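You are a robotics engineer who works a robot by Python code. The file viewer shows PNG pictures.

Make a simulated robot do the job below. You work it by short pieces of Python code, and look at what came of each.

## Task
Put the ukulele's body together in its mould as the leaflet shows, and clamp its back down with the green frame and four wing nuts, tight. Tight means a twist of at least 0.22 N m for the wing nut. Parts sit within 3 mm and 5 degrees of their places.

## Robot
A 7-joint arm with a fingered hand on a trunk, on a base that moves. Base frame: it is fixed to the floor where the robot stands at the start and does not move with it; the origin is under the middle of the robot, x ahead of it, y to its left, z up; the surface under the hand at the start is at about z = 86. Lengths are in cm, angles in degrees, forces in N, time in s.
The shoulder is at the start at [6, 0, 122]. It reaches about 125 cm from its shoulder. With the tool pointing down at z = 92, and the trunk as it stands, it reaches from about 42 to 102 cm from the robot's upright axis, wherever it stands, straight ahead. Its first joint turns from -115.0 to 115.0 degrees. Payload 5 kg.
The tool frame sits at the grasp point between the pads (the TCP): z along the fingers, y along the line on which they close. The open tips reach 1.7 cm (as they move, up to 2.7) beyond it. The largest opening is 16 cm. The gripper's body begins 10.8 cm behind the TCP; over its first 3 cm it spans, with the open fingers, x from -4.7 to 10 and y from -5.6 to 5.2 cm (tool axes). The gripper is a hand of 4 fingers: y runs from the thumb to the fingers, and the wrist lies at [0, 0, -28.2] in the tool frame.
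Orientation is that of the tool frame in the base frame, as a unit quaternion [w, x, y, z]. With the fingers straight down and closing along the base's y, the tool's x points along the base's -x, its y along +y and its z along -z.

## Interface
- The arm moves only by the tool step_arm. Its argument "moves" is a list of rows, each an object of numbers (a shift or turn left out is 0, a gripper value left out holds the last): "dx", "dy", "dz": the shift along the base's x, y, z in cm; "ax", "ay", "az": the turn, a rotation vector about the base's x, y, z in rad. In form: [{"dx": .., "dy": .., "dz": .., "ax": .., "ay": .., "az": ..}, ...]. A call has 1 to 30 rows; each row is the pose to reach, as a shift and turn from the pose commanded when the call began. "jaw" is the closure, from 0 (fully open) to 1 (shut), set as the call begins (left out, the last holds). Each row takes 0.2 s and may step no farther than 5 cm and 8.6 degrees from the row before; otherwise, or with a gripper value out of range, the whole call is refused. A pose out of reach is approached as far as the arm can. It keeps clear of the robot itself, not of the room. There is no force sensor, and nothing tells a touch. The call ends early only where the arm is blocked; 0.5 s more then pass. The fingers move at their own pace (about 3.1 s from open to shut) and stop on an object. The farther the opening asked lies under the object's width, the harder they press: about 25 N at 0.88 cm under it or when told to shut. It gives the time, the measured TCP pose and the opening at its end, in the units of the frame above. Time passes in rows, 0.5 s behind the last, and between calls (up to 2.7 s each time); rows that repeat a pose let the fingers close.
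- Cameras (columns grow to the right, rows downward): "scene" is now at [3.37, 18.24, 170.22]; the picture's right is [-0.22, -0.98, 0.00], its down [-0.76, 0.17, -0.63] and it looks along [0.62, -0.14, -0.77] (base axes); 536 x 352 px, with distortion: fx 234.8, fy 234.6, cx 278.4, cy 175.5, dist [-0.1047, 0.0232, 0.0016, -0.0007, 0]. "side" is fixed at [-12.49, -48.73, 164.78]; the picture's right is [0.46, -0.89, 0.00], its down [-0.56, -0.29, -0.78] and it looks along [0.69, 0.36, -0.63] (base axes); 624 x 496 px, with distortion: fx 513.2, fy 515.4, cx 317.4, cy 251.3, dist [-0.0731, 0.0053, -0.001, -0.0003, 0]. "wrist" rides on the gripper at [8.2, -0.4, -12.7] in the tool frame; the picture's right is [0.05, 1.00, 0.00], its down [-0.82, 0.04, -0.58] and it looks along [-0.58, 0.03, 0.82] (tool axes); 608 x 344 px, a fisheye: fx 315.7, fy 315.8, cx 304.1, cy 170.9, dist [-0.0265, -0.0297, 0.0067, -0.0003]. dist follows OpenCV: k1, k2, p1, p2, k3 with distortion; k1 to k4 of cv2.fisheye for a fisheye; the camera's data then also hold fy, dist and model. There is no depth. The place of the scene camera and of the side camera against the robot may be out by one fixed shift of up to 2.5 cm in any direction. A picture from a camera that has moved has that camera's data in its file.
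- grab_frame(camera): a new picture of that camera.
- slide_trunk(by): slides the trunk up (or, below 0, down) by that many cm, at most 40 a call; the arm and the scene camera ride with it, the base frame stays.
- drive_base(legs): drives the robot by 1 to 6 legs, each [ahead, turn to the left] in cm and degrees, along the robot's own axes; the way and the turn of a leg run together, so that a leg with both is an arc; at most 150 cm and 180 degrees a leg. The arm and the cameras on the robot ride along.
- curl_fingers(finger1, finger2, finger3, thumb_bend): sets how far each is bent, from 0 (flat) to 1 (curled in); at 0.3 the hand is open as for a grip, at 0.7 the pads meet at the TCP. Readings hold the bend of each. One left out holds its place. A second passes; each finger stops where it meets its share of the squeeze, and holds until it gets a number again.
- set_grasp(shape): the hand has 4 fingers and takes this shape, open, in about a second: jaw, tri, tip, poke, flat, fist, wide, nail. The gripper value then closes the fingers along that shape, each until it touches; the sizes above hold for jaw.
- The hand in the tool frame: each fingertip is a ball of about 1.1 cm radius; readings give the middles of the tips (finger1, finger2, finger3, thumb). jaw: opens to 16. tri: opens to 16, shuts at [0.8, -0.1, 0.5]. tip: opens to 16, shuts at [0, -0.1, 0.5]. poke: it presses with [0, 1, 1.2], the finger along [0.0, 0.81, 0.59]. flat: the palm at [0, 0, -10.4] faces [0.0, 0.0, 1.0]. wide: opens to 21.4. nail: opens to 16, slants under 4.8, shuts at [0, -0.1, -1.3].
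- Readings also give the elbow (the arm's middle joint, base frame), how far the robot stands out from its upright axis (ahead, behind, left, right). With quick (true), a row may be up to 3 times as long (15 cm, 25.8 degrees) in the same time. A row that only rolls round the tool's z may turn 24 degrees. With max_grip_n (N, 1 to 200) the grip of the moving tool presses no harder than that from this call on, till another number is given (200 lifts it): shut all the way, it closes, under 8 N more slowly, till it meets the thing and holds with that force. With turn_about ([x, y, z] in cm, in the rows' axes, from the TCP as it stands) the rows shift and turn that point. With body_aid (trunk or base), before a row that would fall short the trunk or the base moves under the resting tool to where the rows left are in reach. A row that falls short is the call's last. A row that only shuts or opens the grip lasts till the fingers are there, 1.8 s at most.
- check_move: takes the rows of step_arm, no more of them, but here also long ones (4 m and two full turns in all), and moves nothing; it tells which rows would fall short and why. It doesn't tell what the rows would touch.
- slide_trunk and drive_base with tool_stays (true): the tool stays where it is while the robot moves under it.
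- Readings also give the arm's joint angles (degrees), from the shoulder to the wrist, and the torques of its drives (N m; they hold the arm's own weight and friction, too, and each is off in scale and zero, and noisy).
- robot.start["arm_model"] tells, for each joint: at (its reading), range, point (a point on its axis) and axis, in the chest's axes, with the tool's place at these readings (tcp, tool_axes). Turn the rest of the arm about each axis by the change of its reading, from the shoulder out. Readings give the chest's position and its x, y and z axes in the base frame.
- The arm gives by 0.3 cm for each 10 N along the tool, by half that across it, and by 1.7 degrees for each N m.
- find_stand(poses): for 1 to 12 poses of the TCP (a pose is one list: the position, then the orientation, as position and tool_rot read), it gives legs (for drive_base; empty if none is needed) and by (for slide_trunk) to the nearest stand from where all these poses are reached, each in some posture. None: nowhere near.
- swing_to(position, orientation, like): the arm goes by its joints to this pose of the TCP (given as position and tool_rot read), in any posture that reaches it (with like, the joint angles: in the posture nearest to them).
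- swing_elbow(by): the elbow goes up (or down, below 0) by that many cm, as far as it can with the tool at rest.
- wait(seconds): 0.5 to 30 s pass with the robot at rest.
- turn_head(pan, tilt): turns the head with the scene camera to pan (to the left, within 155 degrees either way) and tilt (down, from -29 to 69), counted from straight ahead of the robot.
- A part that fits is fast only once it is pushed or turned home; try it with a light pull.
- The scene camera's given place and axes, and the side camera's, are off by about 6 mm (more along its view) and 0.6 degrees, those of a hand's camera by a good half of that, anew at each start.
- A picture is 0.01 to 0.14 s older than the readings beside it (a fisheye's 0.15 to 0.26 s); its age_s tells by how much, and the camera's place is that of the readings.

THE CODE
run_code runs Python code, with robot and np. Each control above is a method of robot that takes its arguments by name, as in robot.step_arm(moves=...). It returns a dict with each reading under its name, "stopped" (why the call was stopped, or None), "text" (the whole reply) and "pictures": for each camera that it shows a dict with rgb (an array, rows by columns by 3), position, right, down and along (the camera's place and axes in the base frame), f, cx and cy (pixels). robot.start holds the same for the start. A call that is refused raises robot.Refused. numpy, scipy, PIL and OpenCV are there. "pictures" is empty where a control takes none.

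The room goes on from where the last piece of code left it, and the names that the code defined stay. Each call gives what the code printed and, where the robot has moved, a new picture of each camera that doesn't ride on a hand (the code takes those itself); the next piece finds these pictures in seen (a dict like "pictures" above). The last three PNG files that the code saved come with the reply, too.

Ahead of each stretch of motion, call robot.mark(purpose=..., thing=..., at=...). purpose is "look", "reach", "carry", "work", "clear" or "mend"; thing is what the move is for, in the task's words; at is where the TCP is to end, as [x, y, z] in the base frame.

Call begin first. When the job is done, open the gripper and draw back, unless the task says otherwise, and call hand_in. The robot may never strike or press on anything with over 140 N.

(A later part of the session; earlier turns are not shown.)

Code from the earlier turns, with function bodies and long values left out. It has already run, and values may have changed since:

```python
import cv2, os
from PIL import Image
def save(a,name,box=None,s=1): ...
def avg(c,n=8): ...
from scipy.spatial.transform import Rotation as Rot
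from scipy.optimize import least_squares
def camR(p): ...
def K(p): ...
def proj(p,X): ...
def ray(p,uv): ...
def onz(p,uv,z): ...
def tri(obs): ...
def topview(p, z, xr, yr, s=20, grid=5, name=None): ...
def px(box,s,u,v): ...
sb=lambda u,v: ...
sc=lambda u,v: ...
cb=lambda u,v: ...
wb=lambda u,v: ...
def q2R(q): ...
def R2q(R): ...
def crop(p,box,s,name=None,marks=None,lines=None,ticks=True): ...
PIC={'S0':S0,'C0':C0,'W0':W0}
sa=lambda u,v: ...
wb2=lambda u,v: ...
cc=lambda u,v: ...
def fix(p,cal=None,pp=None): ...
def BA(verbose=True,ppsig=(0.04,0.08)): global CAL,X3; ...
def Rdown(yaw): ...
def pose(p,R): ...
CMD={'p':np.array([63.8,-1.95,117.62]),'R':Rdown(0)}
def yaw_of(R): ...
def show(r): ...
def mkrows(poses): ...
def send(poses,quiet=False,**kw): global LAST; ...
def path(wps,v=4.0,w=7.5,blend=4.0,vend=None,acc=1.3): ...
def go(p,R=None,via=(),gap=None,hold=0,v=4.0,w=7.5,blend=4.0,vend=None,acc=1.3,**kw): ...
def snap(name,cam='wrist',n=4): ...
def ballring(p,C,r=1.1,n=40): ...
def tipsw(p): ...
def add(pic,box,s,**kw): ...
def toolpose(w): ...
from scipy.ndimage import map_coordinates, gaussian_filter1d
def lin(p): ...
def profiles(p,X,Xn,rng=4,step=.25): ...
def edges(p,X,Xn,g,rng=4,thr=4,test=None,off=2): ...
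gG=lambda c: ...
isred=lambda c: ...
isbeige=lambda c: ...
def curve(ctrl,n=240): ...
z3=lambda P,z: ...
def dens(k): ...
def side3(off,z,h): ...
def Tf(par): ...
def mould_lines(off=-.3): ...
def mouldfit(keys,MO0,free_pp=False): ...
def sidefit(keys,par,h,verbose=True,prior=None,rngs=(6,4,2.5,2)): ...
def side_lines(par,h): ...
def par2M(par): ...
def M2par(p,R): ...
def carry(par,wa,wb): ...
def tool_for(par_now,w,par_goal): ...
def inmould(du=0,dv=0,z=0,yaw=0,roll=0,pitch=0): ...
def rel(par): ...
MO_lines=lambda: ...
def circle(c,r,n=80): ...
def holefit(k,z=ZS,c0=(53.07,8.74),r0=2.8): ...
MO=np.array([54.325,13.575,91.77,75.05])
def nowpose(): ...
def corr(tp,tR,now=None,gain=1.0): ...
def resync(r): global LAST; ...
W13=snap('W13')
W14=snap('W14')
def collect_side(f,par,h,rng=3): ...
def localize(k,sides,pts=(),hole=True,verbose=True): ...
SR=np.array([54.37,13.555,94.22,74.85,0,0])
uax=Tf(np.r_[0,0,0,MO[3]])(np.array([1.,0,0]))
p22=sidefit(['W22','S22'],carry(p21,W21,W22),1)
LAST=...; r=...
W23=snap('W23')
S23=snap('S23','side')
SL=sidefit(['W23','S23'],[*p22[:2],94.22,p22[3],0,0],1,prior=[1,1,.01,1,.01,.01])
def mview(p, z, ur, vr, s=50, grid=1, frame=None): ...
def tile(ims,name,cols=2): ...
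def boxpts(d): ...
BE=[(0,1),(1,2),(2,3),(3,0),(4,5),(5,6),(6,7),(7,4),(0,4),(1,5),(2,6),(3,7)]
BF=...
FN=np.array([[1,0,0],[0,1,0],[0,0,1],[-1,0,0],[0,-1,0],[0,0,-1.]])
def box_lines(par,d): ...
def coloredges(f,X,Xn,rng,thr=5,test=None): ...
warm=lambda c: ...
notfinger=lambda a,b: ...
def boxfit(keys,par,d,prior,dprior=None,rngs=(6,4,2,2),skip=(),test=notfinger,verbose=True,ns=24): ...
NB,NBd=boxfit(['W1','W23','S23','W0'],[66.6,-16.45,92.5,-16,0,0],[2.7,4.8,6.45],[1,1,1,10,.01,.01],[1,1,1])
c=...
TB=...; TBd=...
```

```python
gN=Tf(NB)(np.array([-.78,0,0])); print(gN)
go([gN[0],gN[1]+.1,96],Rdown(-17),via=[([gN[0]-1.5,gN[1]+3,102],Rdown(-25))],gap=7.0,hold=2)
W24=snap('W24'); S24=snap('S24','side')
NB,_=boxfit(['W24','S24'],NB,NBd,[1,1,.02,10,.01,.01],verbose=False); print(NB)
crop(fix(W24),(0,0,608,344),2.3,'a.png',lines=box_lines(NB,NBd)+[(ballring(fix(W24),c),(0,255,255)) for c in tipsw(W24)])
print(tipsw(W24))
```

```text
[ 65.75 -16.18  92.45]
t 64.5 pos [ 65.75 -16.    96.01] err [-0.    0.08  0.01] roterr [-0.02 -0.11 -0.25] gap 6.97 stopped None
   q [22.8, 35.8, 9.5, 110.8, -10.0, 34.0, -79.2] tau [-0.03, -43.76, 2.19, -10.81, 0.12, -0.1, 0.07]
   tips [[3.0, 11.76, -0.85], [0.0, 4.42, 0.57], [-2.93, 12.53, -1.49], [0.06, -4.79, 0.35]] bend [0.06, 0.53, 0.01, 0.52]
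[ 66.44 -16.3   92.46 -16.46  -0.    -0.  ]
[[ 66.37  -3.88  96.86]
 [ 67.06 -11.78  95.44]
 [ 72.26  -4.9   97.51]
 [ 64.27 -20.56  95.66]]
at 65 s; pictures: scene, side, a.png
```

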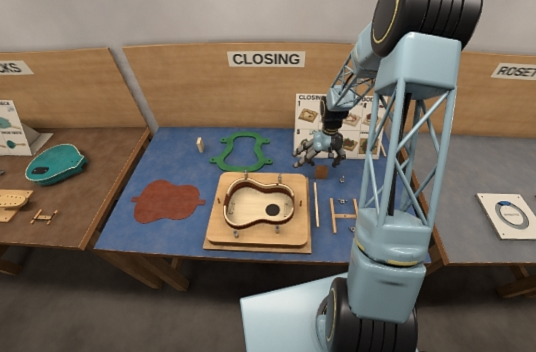

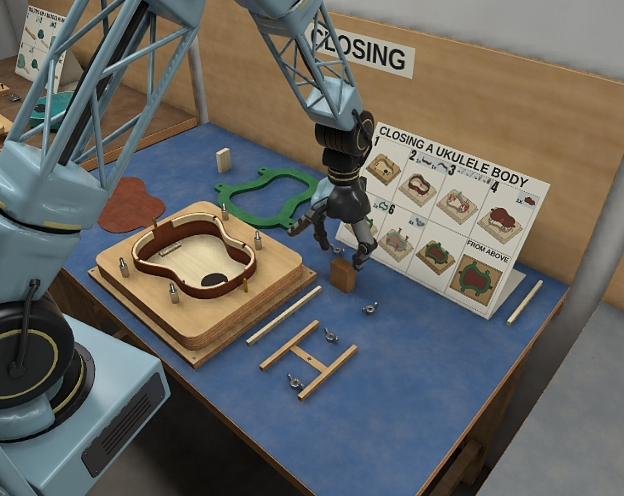

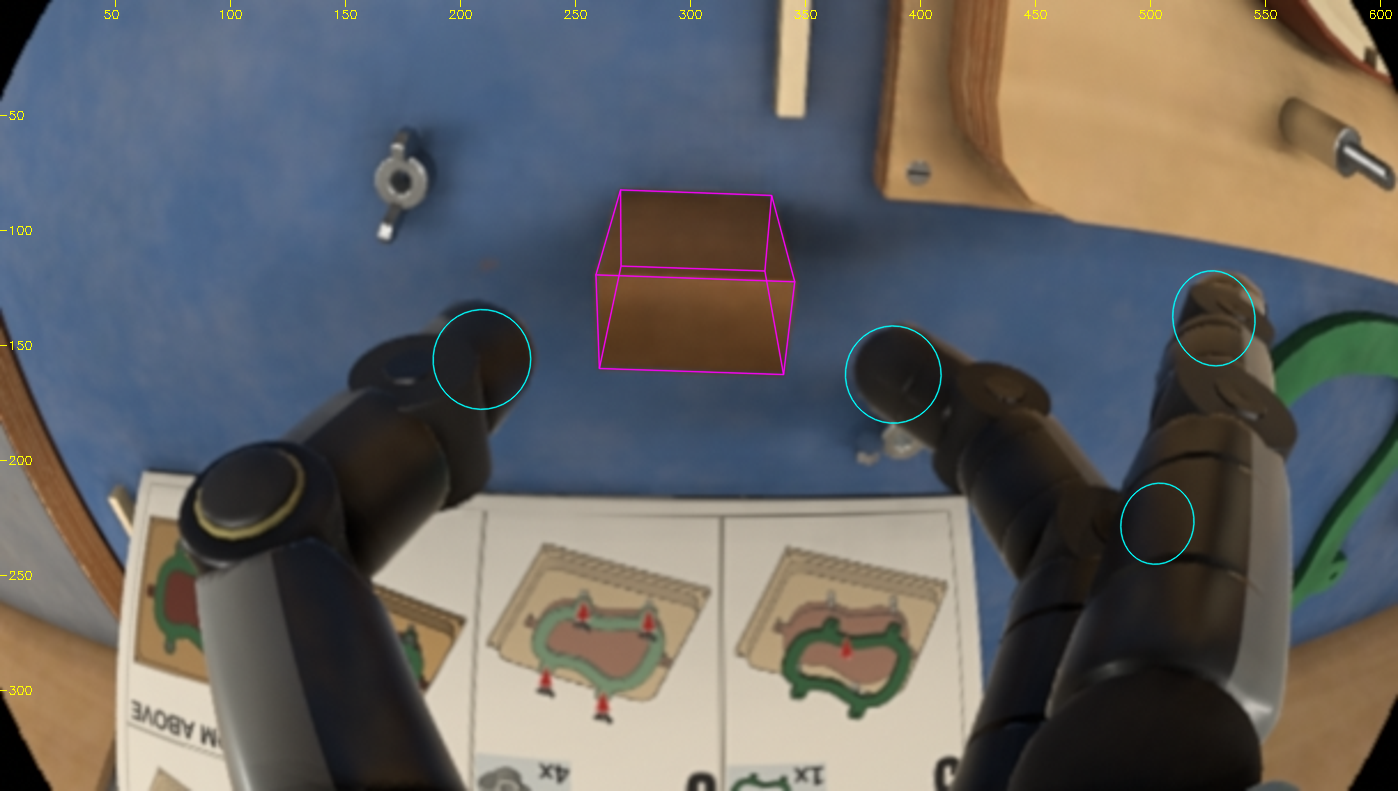

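```python
def Rt(yaw,roll=0,pitch=0): return Rdown(yaw)@Rot.from_euler('yx',[pitch,roll],degrees=True).as_matrix()
gN=Tf(NB)(np.array([-.8,.15,0])); R=Rt(-16.4,-1.75)
r=go([gN[0],gN[1]-.05,92.35],R,v=1.8,vend=.5,hold=1)
W25=snap('W25'); NB2,_=boxfit(['W25'],NB,NBd,[1,1,.02,10,.01,.01],verbose=False); print(NB2, tipsw(W25))
def curl(**kw):
    global LAST
    r=robot.curl_fingers(**kw); LAST=r; show(r); return r
if abs(r['position'][2]-CMD['p'][2])<0.3 and np.linalg.norm(NB2[:2]-NB[:2])<.3 and warm(W25['rgb'][170,300].astype(float)*1.5):
    r=curl(finger1=.54,finger2=.7,thumb_bend=.7)
W26=snap('W26')
crop(fix(W26),(0,0,608,344),2.3,'a.png',lines=box_lines(NB,NBd)+[(ballring(fix(W26),c),(0,255,255)) for c in tipsw(W26)])
```

```text
t 65.9 pos [ 65.56 -15.93  92.43] err [-0.15  0.05  0.08] roterr [-0.32  0.3   0.08] gap 6.97 stopped None
   q [24.0, 39.3, 10.3, 110.9, -10.1, 30.7, -80.7] tau [0.01, -44.59, 2.6, -9.33, 0.0, -0.23, 0.1]
   tips [[3.09, 11.93, -1.01], [0.0, 4.42, 0.57], [-2.93, 12.53, -1.49], [0.06, -4.79, 0.35]] bend [0.05, 0.53, 0.01, 0.52]
[ 66.46 -16.29  92.45 -16.65  -0.    -0.  ] [[ 65.94  -3.64  93.73]
 [ 66.8  -11.68  91.97]
 [ 71.89  -4.77  94.21]
 [ 64.16 -20.5   91.97]]
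t 67.1 pos [ 65.71 -15.83  92.54] err [-0.    0.15  0.19] roterr [0.14 0.23 0.08] gap 11.47 stopped None
   q [24.5, 39.2, 10.8, 110.8, -9.7, 31.0, -81.2] tau [0.33, -41.02, 3.15, -8.5, -0.07, 0.01, -0.11]
   tips [[3.04, 10.07, 0.3], [-0.01, 4.29, 1.07], [-2.93, 12.53, -1.49], [0.0, -2.47, 0.7]] bend [0.22, 0.53, 0.01, 0.66]
at 67 s; pictures: scene, side, a.png
```

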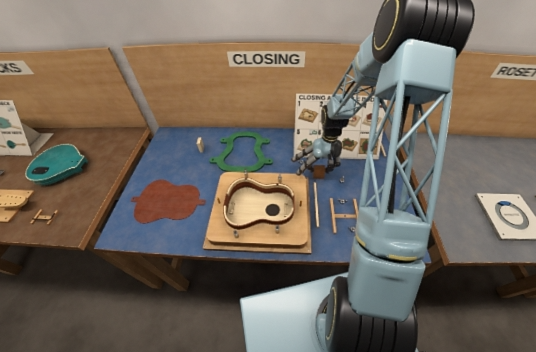

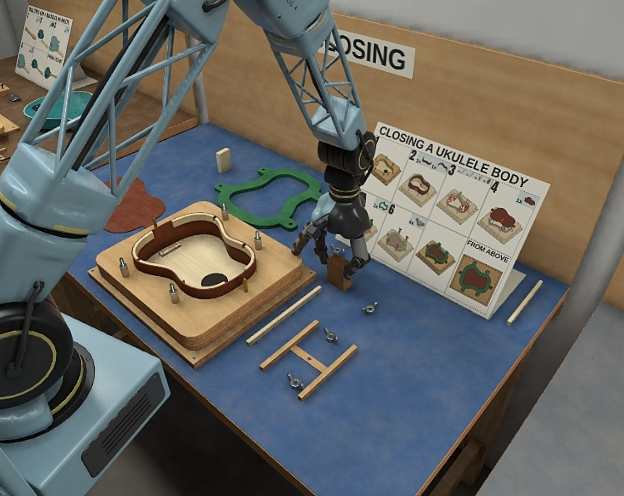

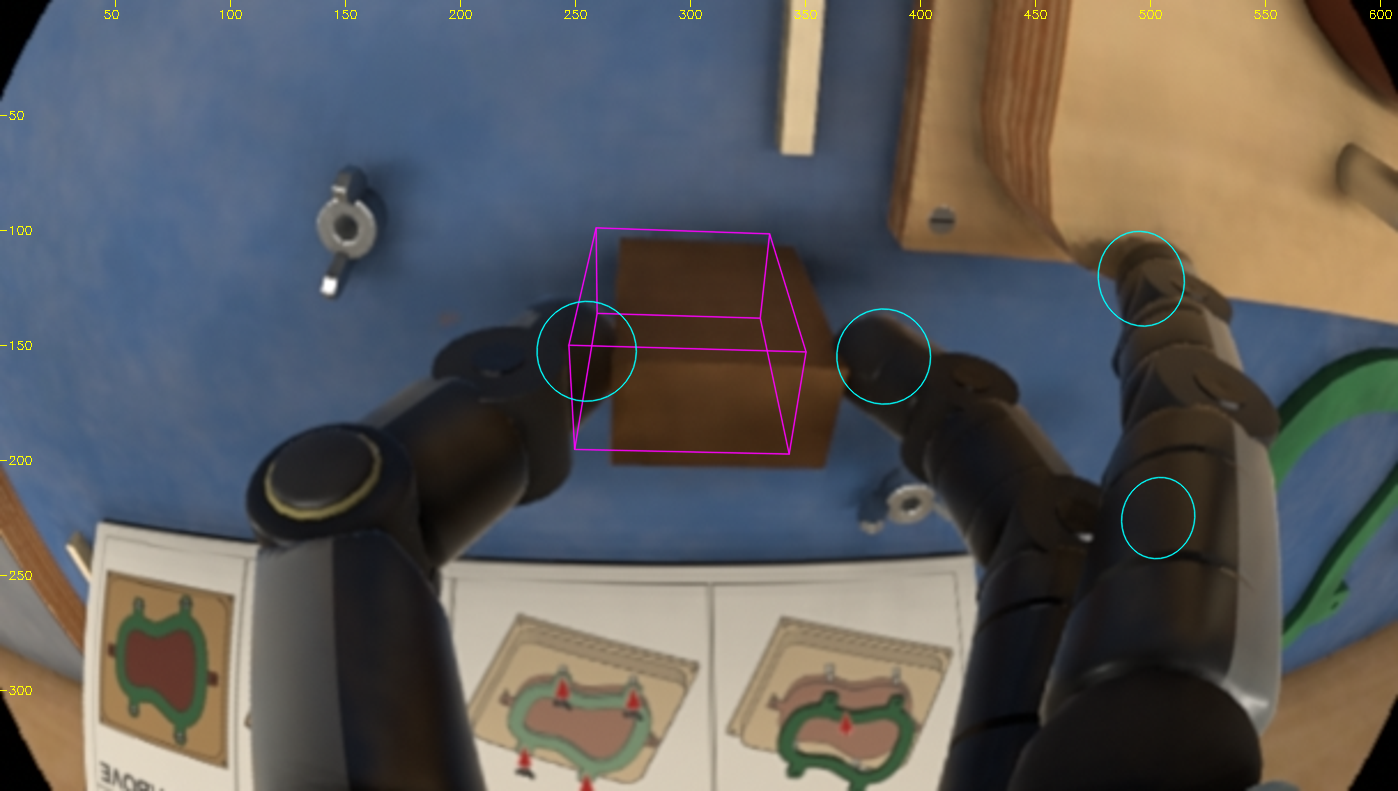

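```python
S26=snap('S26','side')
g=NB.copy(); g[:2]+=[.7,1.0]
NB3,_=boxfit(['W26','S26'],g,NBd,[1,1,.3,10,3,3],rngs=(6,4,3,2),test=lambda a,b:(warm(a*1.3)|warm(b*1.3)))
p,R=par2M(NB3); print((tipsw(W26)-p)@R)
tile([crop(fix(W26),(230,80,400,230),5,lines=box_lines(NB3,NBd)+[(ballring(fix(W26),c),(0,255,255)) for c in tipsw(W26)]),crop(fix(S26),(290,225,375,300),9,lines=box_lines(NB3,NBd))],'a.png')
```

```text
['W26', 'S26'] [66.857, -15.483, 92.764, -18.054, -1.936, -0.089, 2.809, 4.986, 6.462] [('W26', 0, 1, 24, 0.1), ('W26', 1, 2, 23, 0.0), ('W26', 2, 3, 24, -0.1), ('W26', 3, 0, 23, -0.0), ('W26', 6, 7, 24, -0.2), ('W26', 2, 6, 23, 0.0), ('W26', 3, 7, 22, 0.3), ('S26', 0, 1, 21, -0.7), ('S26', 1, 2, 4, -0.9), ('S26', 2, 3, 18, 0.6), ('S26', 3, 0, 23, 0.0), ('S26', 5, 6, 24, -0.2), ('S26', 6, 7, 24, 0.6), ('S26', 1, 5, 6, -0.4), ('S26', 2, 6, 23, -0.5), ('S26', 3, 7, 24, -0.5)]
[[-4.33  9.29  0.13]
 [-1.11  3.67 -1.03]
 [ 1.58 11.81  2.05]
 [-0.91 -3.1  -1.11]]
at 67 s; pictures: a.png
```

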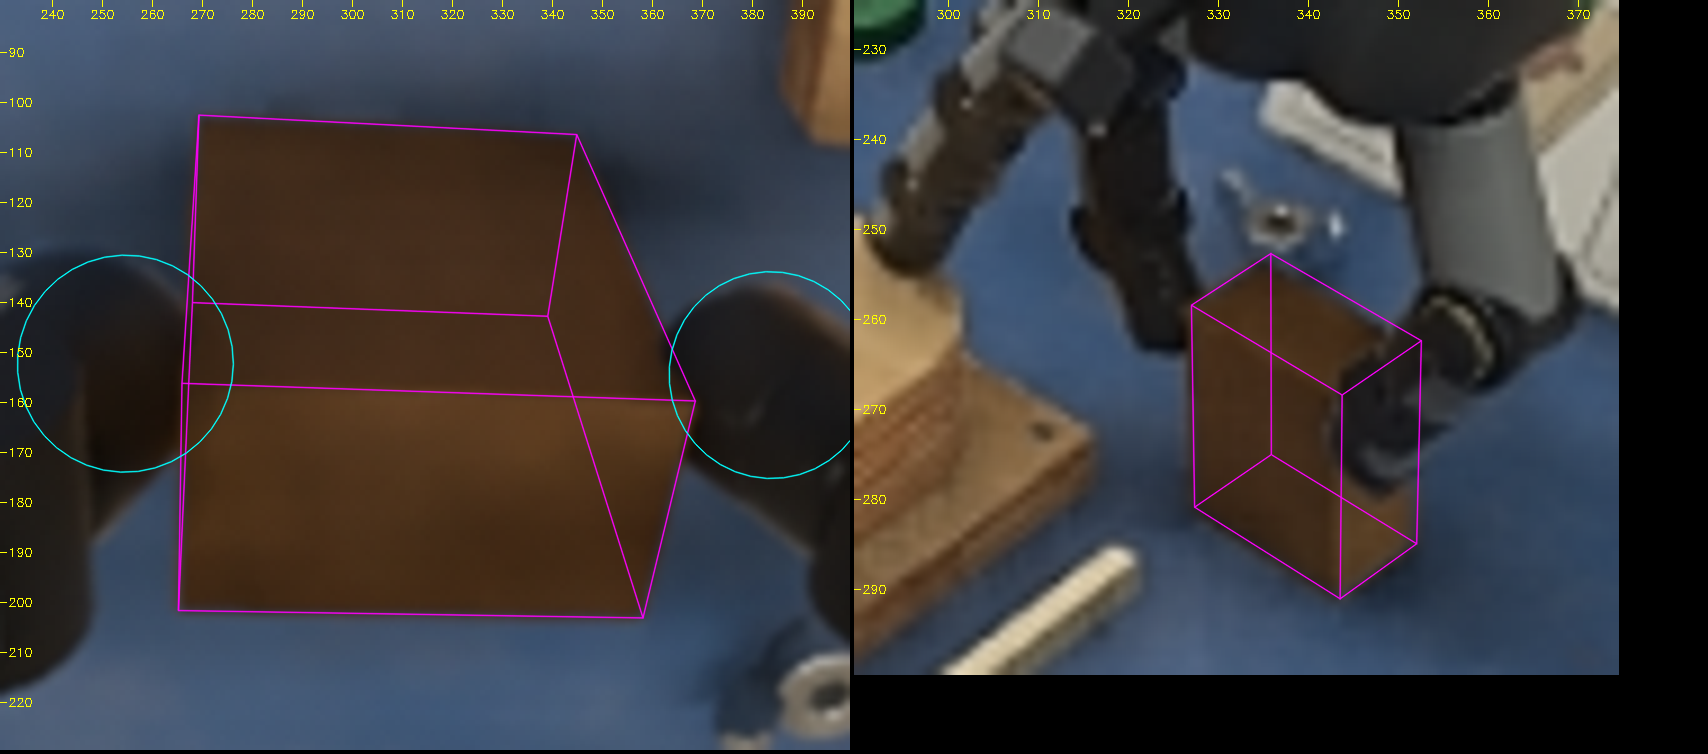

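```python
robot.mark(purpose='carry',thing='neck block',at=[51.5,2.8,94.0])
go([62,-11,104],Rt(-50,-1.75),via=[(CMD['p']+[0,0,7],CMD['R'])],v=3,blend=2.5,hold=2)
W27=snap('W27'); S27=snap('S27','side')
bt=lambda a,b:(warm(a*1.3)|warm(b*1.3))
g=carry(NB3,W26,W27)
tile([crop(fix(W27),(200,50,430,260),4,lines=box_lines(g,NBd)+[(ballring(fix(W27),c),(0,255,255)) for c in tipsw(W27)]),crop(fix(S27),(260,180,360,290),7,lines=box_lines(g,NBd))],'a.png')
```

```text
t 69.6 pos [ 61.85 -10.98 103.92] err [-0.15  0.02 -0.08] roterr [-0.01 -0.07  0.05] gap 11.4 stopped None
   q [16.1, 24.4, 4.8, 117.5, -1.3, 37.0, -50.4] tau [0.38, -36.1, 1.17, -12.5, 0.11, -0.1, 0.02]
   tips [[3.01, 9.97, 0.28], [-0.01, 4.29, 1.07], [-2.93, 12.53, -1.49], [0.0, -2.47, 0.7]] bend [0.21, 0.53, 0.01, 0.67]
at 70 s; pictures: scene, side, a.png
```

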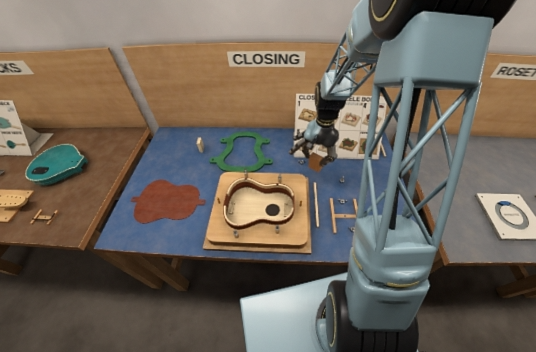

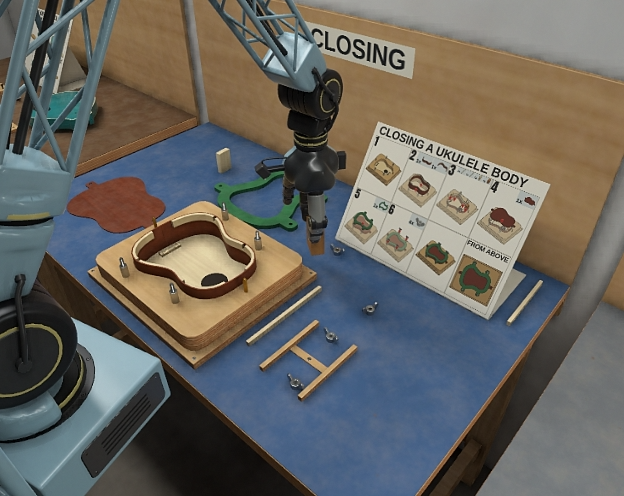

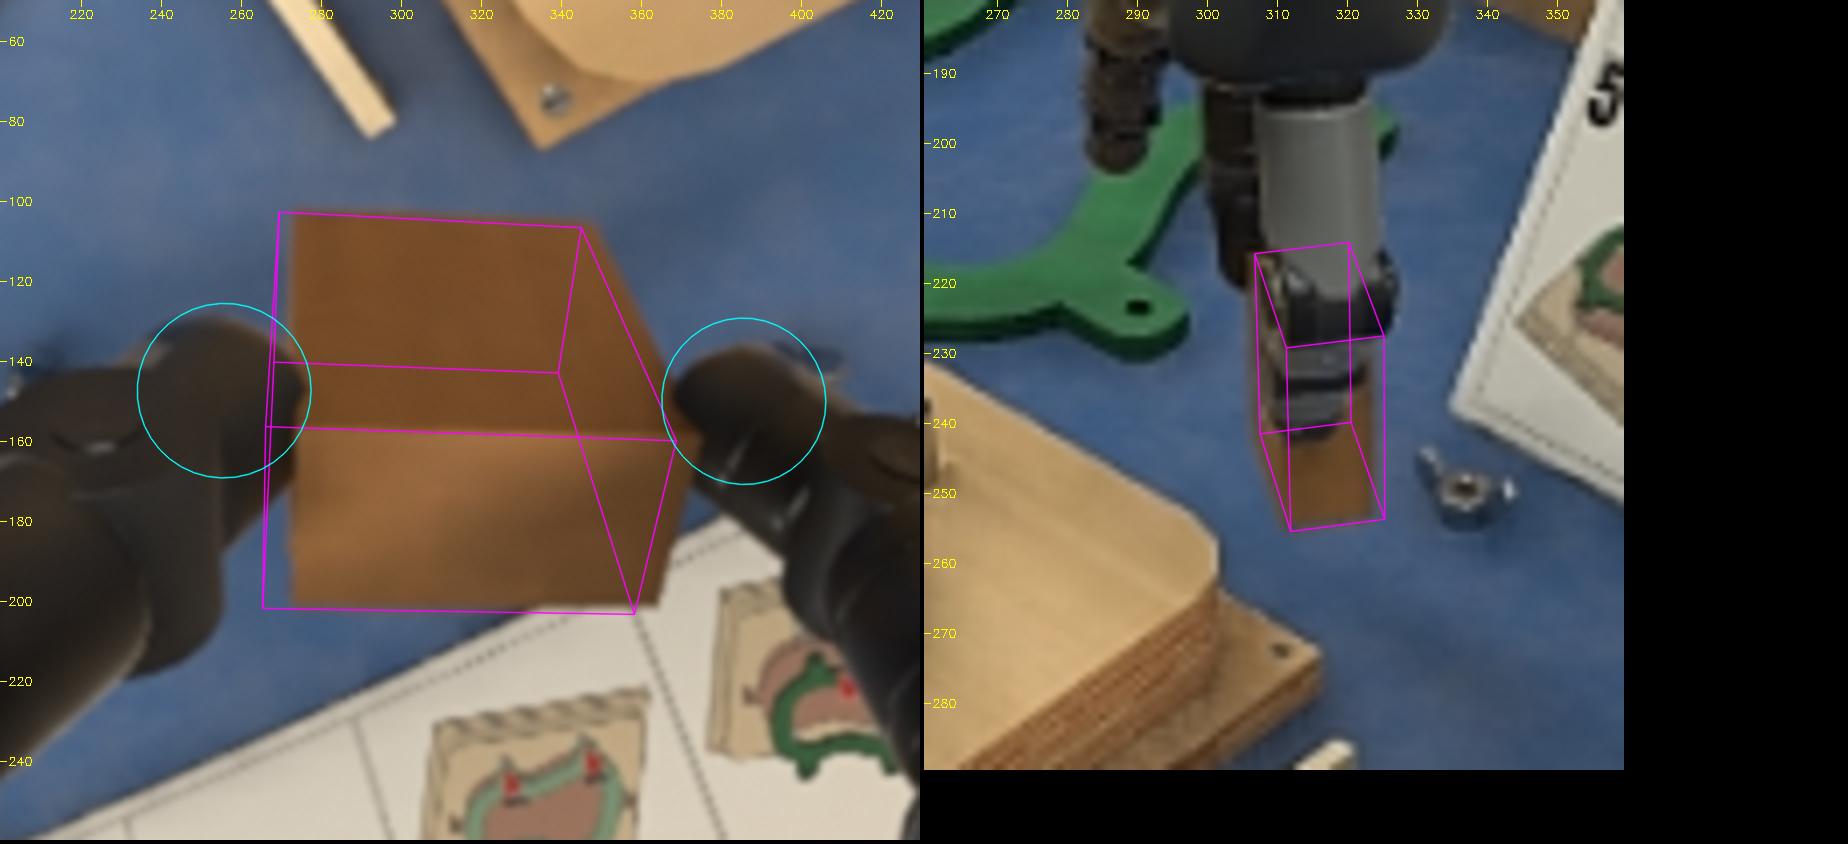

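```python
g[:2]+=(toolpose(W27)[1]@[0,.3,0])[:2]
NB4,_=boxfit(['W27','S27'],g,NBd,[1,1,.3,10,3,3],rngs=(4,3,2),test=lambda a,b:(warm(a)|warm(b))&(a.max(-1)>55)&(b.max(-1)>55))
r=curl(finger1=.47)
# block X points away from the near face -> toward the neck wall (-u)
def blockgoal(u,v,ztop,flip,pitch=0):
    p=inmould(du=u,dv=v,z=ztop); p[3]+=180*flip; p[5]=pitch; return p
ZF=87.75
tp,tR=tool_for(NB4,W27,blockgoal(-11.6,0,ZF+6.46+2.0,-1)); print(tp,yaw_of(tR))
txt=robot.check_move(moves=mkrows([(tp+[0,0,6],tR),(tp+[0,0,-2.5],tR)]))['text']; print(txt)
if 'every row' in txt:
    go(tp,tR,via=[(tp+uax*.6+[0,0,8],tR),(tp+uax*.6+[0,0,3],tR)],v=3,vend=.4,blend=2,hold=3)
W28=snap('W28'); S28=snap('S28','side')
localize('W28',[(SR,-1),(SL,1)])
g=carry(NB4,W27,W28)
tile([crop(fix(W28),(180,0,450,280),4,lines=box_lines(g,NBd)),crop(fix(S28),(180,220,280,310),7,lines=box_lines(g,NBd))],'a.png')
```

```text
['W27', 'S27'] [63.331, -11.299, 104.223, -51.812, -3.668, -0.024, 2.809, 4.986, 6.462] [('W27', 0, 1, 23, -0.1), ('W27', 2, 3, 24, -0.1), ('W27', 3, 0, 17, 0.2), ('W27', 6, 7, 24, -0.4), ('W27', 3, 7, 20, 0.0), ('S27', 5, 6, 24, 0.6), ('S27', 6, 7, 24, 0.4), ('S27', 1, 5, 17, -0.7), ('S27', 2, 6, 10, -0.4), ('S27', 3, 7, 17, -0.5)]
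t 70.6 pos [ 61.98 -11.07 103.9 ] err [-0.02 -0.07 -0.1 ] roterr [-0.11 -0.02  0.05] gap 10.94 stopped None
   q [16.1, 24.5, 4.8, 117.5, -1.3, 37.1, -50.4] tau [0.54, -37.12, 1.07, -12.22, 0.0, -0.14, -0.06]
   tips [[3.06, 9.57, 0.51], [-0.01, 4.29, 1.07], [-2.93, 12.53, -1.49], [0.0, -2.47, 0.7]] bend [0.26, 0.53, 0.01, 0.67]
[50.5   3.51 96.07] -103.2062255884131
every row is in reach
fingertips at the last pose, as now bent (base frame): [[60.4, 4.3, 93.9], [54.8, 2.5, 92.9], [61.8, -2.2, 96.2], [48.1, 4.1, 92.6]]
t 74.3 pos [50.57  3.51 96.02] err [ 0.07  0.   -0.05] roterr [0.4  0.22 0.21] gap 10.91 stopped None
   q [-10.5, 23.0, -5.7, 138.4, 2.7, 14.0, 16.0] tau [0.74, -32.64, -0.22, -7.31, -0.08, -0.36, 0.09]
   tips [[2.96, 9.55, 0.48], [-0.01, 4.29, 1.07], [-2.93, 12.53, -1.49], [0.0, -2.47, 0.7]] bend [0.26, 0.53, 0.01, 0.67]
pp W28 [ 0.05 -0.08 -0.1   0.13  0.38 -0.04] 341 0.7425076688260906
at 74 s; pictures: scene, side
```

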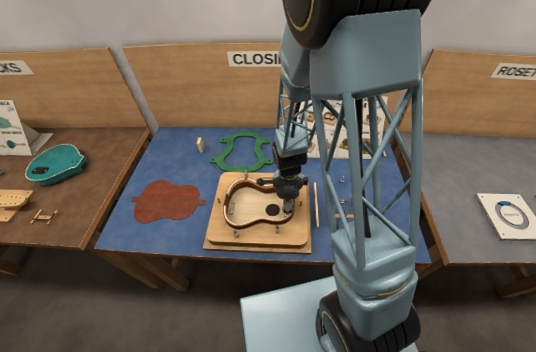

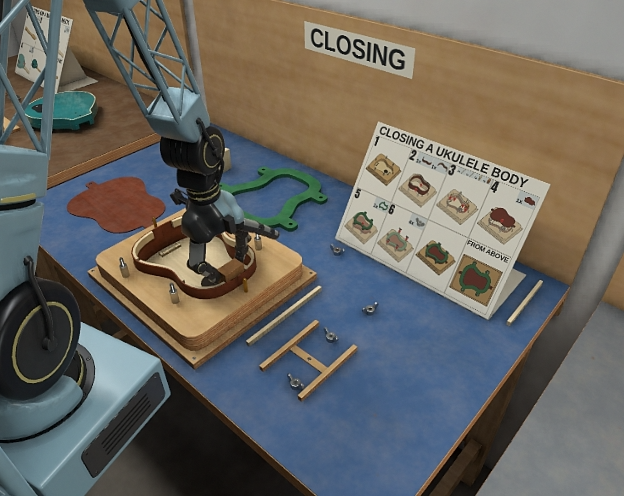

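```python
crop(fix(W28),(180,0,560,280),3.5,'a.png',lines=box_lines(g,NBd)+[(ballring(fix(W28),c),(0,255,255)) for c in tipsw(W28)])
crop(fix(S28),(180,200,295,310),9,'b.png',lines=box_lines(g,NBd))
print(r['text'])
def muv(X): return (np.asarray(X)-np.r_[MO[:2],0])@par2M(MO)[1]
print(muv(tipsw(W28)))
```

```text
t: 70.6
position: [61.98, -11.07, 103.9]
tool_rot: [0.007, 0.422, 0.906, 0.013]
finger_gap: 10.94
shape: fingers
bend: [0.26, 0.53, 0.01, 0.67]
fingertips: [[3.06, 9.57, 0.51], [-0.01, 4.29, 1.07], [-2.93, 12.53, -1.49], [0.0, -2.47, 0.7]]
joint angles: [16.1, 24.5, 4.8, 117.5, -1.3, 37.1, -50.4]
joint torques: [0.54, -37.12, 1.07, -12.22, 0.0, -0.14, -0.06]
elbow: [29.93, -6.25, 165.67]
trunk travel left (down, up): [-57.5, 41.5]
robot x, y, heading: [0.16, -0.38, 0.4]
stands out: [75.1, 31.0, 35.0, 35.0]
chest position: [0.1, -0.21, 122.06]
chest axes: [[1.0, 0.0051, -0.0001], [-0.0051, 1.0, 0.0], [0.0001, 0.0, 1.0]]
head pan, tilt: [-12.6, 50.7]
[[ -7.41  -8.42  96.39]
 [-10.55  -3.33  95.33]
 [-13.2  -11.41  98.6 ]
 [-10.77   3.43  95.11]]
at 74 s; pictures: a.png, b.png
```

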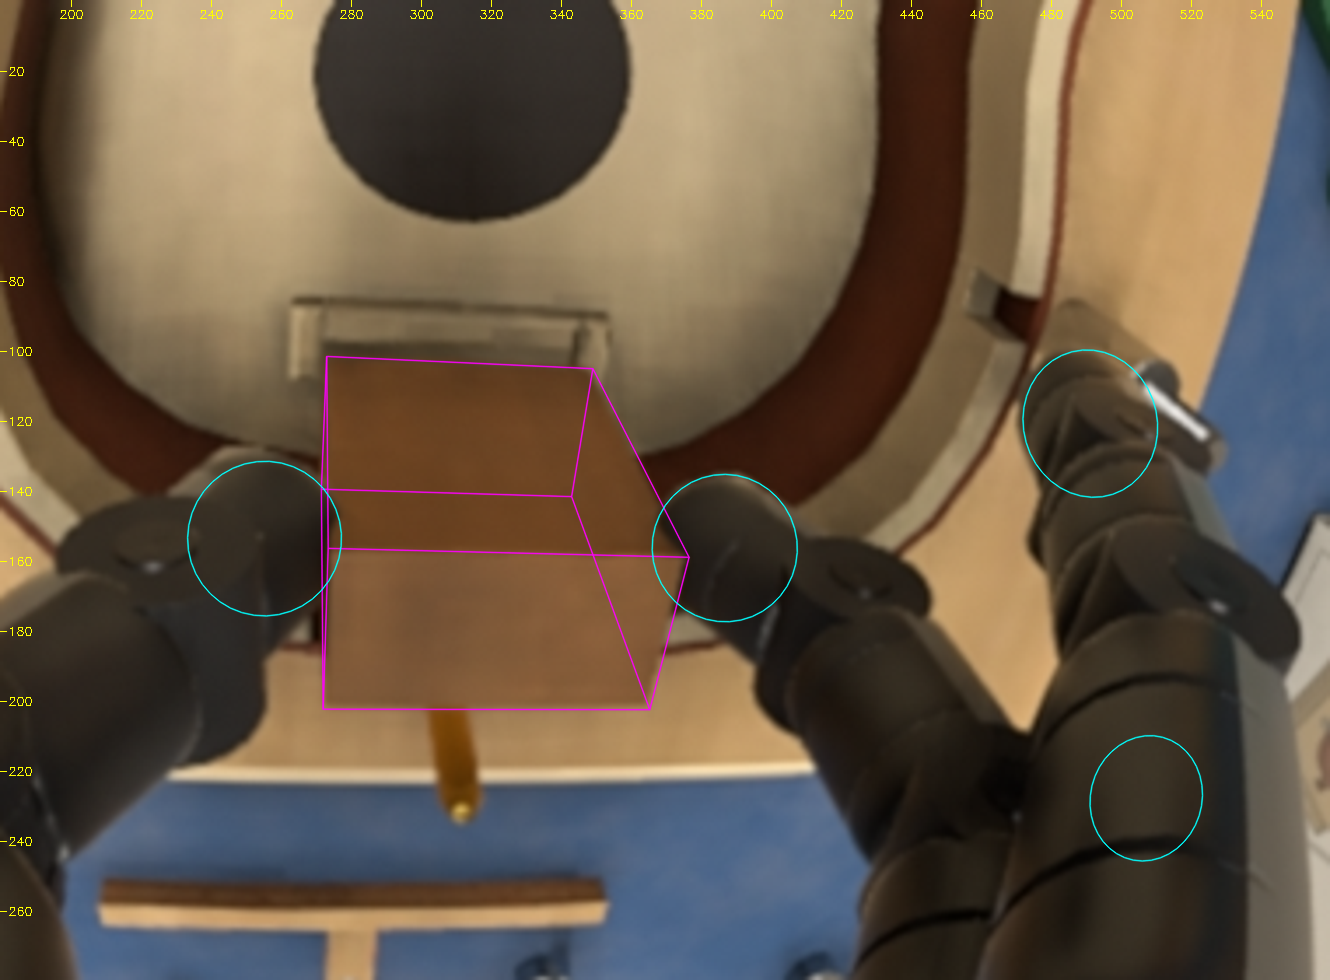

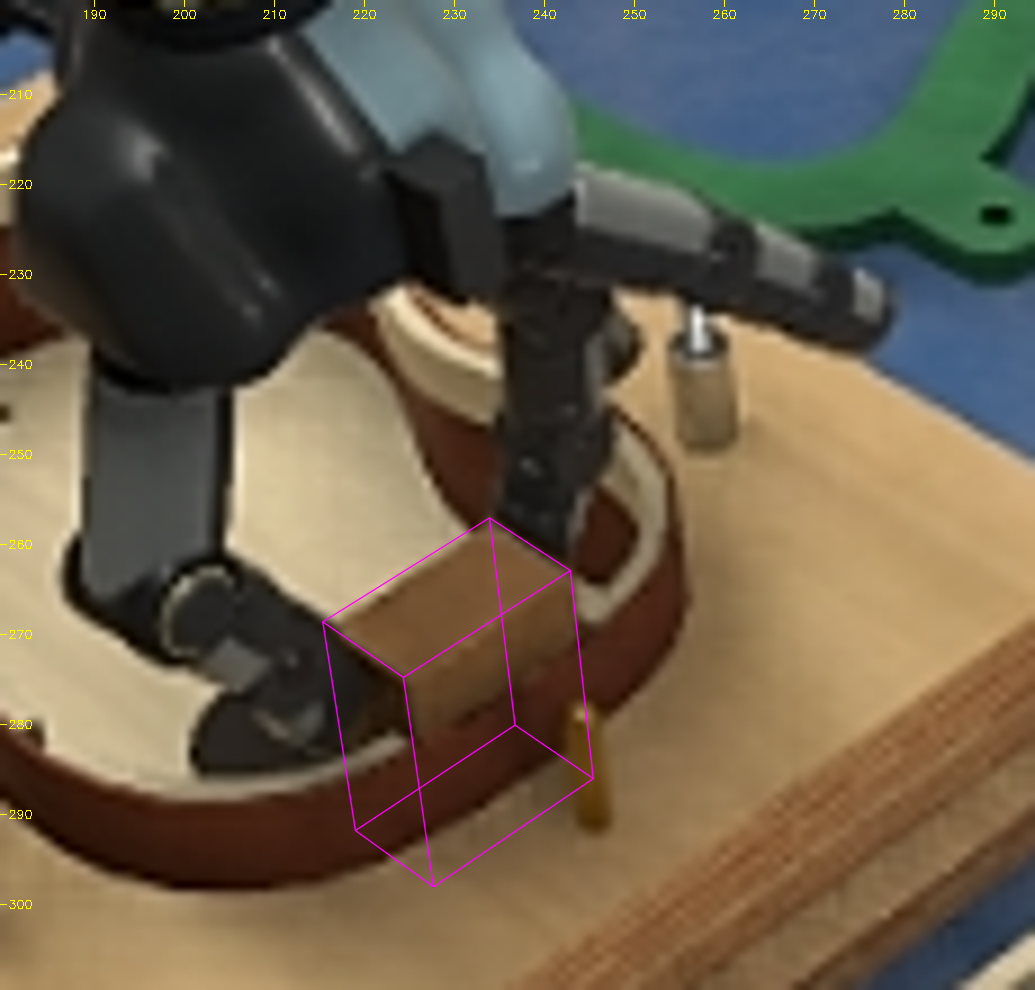

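```python
r=curl(finger1=.52)
print(muv(np.array(r['position'])+np.array(r['fingertips'])@q2R(r['tool_rot']).T))
```

```text
t 75.3 pos [50.56  3.5  96.03] err [ 0.06 -0.01 -0.04] roterr [0.4  0.22 0.21] gap 9.42 stopped None
   q [-10.5, 23.0, -5.7, 138.4, 2.7, 14.0, 16.0] tau [0.23, -31.42, -0.04, -7.75, 0.02, -0.29, -0.03]
   tips [[2.95, 7.96, 0.97], [-0.01, 4.29, 1.07], [-2.93, 12.53, -1.49], [0.0, -2.47, 0.7]] bend [0.35, 0.53, 0.01, 0.67]
[[ -7.48  -6.87  95.77]
 [-10.57  -3.33  95.34]
 [-13.22 -11.4   98.61]
 [-10.79   3.44  95.12]]
at 75 s; pictures: scene, side
```

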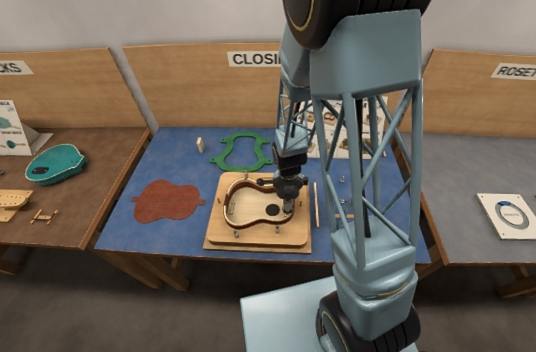

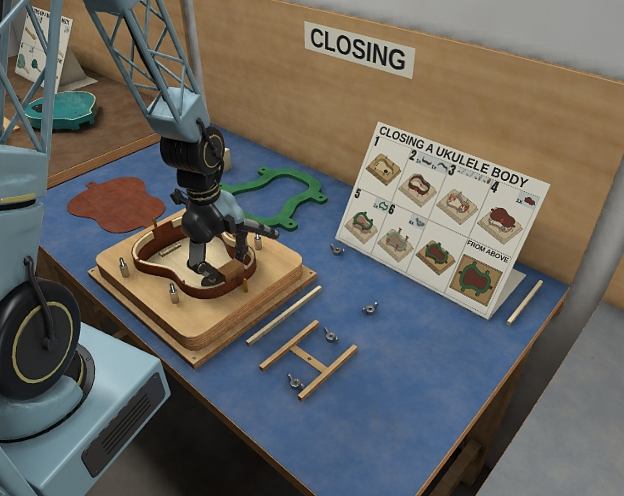

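```python
r=curl(finger1=.52)
print(muv(np.array(r['position'])+np.array(r['fingertips'])@q2R(r['tool_rot']).T))
W29=snap('W29'); S29=snap('S29','side')
localize('W29',[(SR,-1),(SL,1)])
bt=lambda a,b:(warm(a)|warm(b))&(a.max(-1)>60)&(b.max(-1)>60)
NB5,_=boxfit(['W29','S29'],carry(NB4,W27,W29),NBd,[.3,.3,.1,3,1,1],rngs=(2.5,2),test=bt,skip=[('S29',e) for e in BE[4:]]); print(rel(NB5))
print(muv(Tf(NB5)(boxpts(NBd))))
tile([mview(fix(W29),88.2,(-14,-8),(-4.5,4.5),70),mview(fix(W29),87.75,(-14,-8),(-4.5,4.5),70),mview(fix(W29),88.45,(-14,-8),(-4.5,4.5),70),crop(fix(W29),(250,70,380,160),4.8,lines=box_lines(NB5,NBd))],'a.png')
```

```text
t 76.2 pos [50.56  3.5  96.03] err [ 0.06 -0.01 -0.04] roterr [0.4  0.22 0.21] gap 8.4 stopped None
   q [-10.5, 23.0, -5.7, 138.4, 2.7, 14.0, 16.0] tau [0.54, -31.1, 0.54, -7.43, -0.06, -0.31, -0.07]
   tips [[2.99, 6.89, 1.11], [-0.01, 4.29, 1.07], [-2.93, 12.53, -1.49], [0.0, -2.47, 0.7]] bend [0.4, 0.53, 0.01, 0.67]
[[ -7.48  -5.82  95.53]
 [-10.57  -3.33  95.34]
 [-13.22 -11.4   98.61]
 [-10.79   3.44  95.12]]
pp W29 [ 0.05 -0.08 -0.1   0.13  0.36 -0.04] 312 0.7714726843182315
['W29', 'S29'] [51.266, 2.254, 95.995, -104.544, -0.673, 0.543, 2.809, 4.986, 6.462] [('W29', 0, 1, 24, -0.1), ('W29', 2, 3, 24, -0.1), ('W29', 3, 0, 13, 0.1), ('W29', 6, 7, 24, 0.0), ('W29', 3, 7, 14, 0.1), ('S29', 0, 1, 24, 0.1), ('S29', 2, 3, 23, 0.1)]
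[ -11.73    0.03    4.23 -179.59   -0.67    0.54]
[[-13.11  -2.47  95.95]
 [-13.15   2.52  96.01]
 [-10.34   2.54  96.04]
 [-10.3   -2.45  95.98]
 [-13.05  -2.39  89.49]
 [-13.09   2.59  89.55]
 [-10.28   2.61  89.58]
 [-10.24  -2.37  89.52]]
at 76 s; pictures: scene, side, a.png
```

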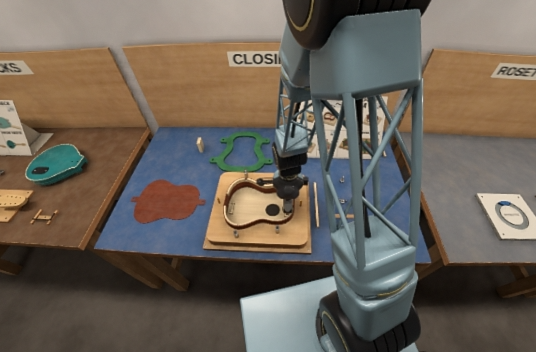

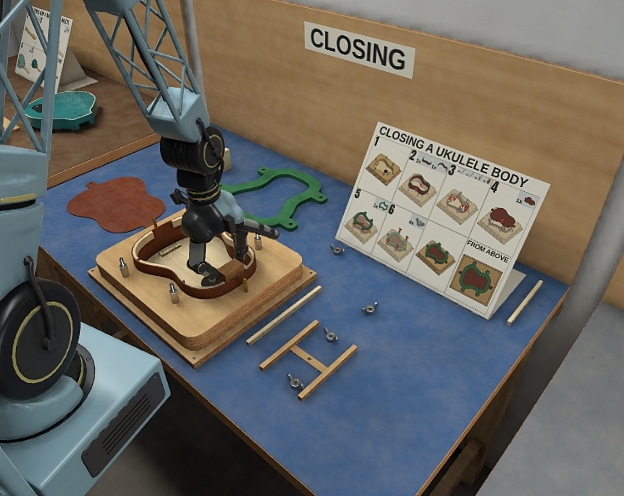

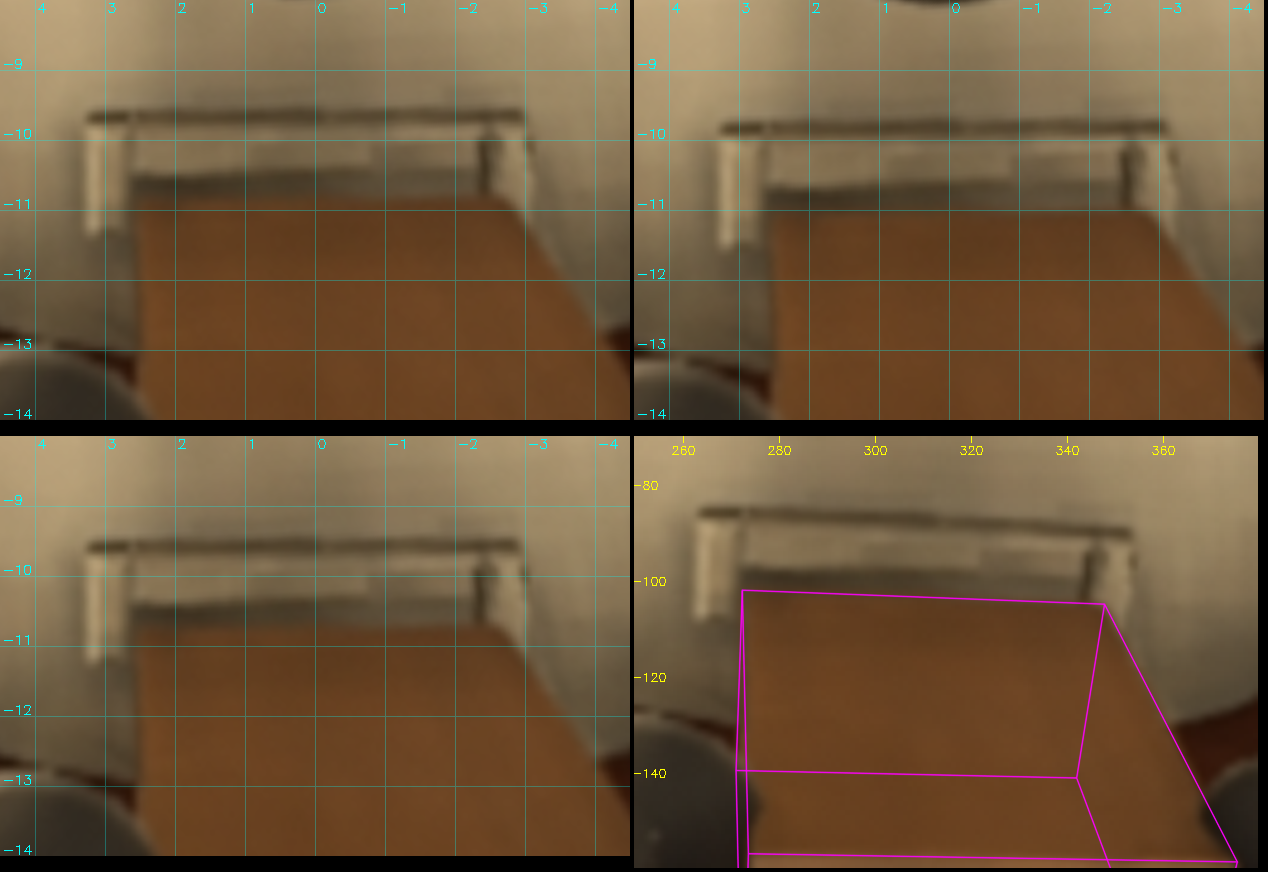

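```python
c0=CMD['p'].copy()
r=go(c0-uax*.22+[0,0,-1.9],via=[(c0-uax*.24+[0,0,-.7],None)],v=.6,vend=.15,blend=.3,hold=2)
W30=snap('W30'); S30=snap('S30','side')
localize('W30',[(SR,-1),(SL,1)])
NB6,_=boxfit(['W30','S30'],carry(NB5,W29,W30),NBd,[.3,.3,.1,3,1,1],rngs=(2.5,2),test=bt,skip=[('S30',e) for e in BE[4:]]); print(rel(NB6))
crop(fix(W30),(200,50,440,240),5,'a.png',lines=box_lines(NB6,NBd))
crop(fix(S30),(180,200,295,310),9,'b.png')
```

```text
t 77.9 pos [50.51  3.33 94.24] err [0.07 0.03 0.07] roterr [0.4  0.22 0.21] gap 8.28 stopped None
   q [-9.8, 25.3, -5.1, 138.7, 3.0, 11.4, 15.6] tau [0.62, -31.17, -1.15, -5.08, -0.05, -0.14, -0.04]
   tips [[3.03, 6.79, 1.08], [-0.01, 4.29, 1.07], [-2.93, 12.53, -1.49], [0.0, -2.47, 0.7]] bend [0.41, 0.53, 0.01, 0.67]
pp W30 [-0.05 -0.02 -0.14  0.18  0.11 -0.1 ] 267 0.6265964725426296
['W30', 'S30'] [51.113, 2.148, 94.25, -104.281, 0.176, 0.16, 2.809, 4.986, 6.462] [('W30', 0, 1, 18, 0.1), ('W30', 2, 3, 24, 0.0), ('W30', 3, 7, 15, -0.2), ('S30', 0, 1, 24, -0.1), ('S30', 1, 2, 7, 0.6), ('S30', 2, 3, 21, -0.0)]
[ -11.87    0.16    2.48 -179.33    0.18    0.16]
at 78 s; pictures: scene, side, a.png, b.png
```

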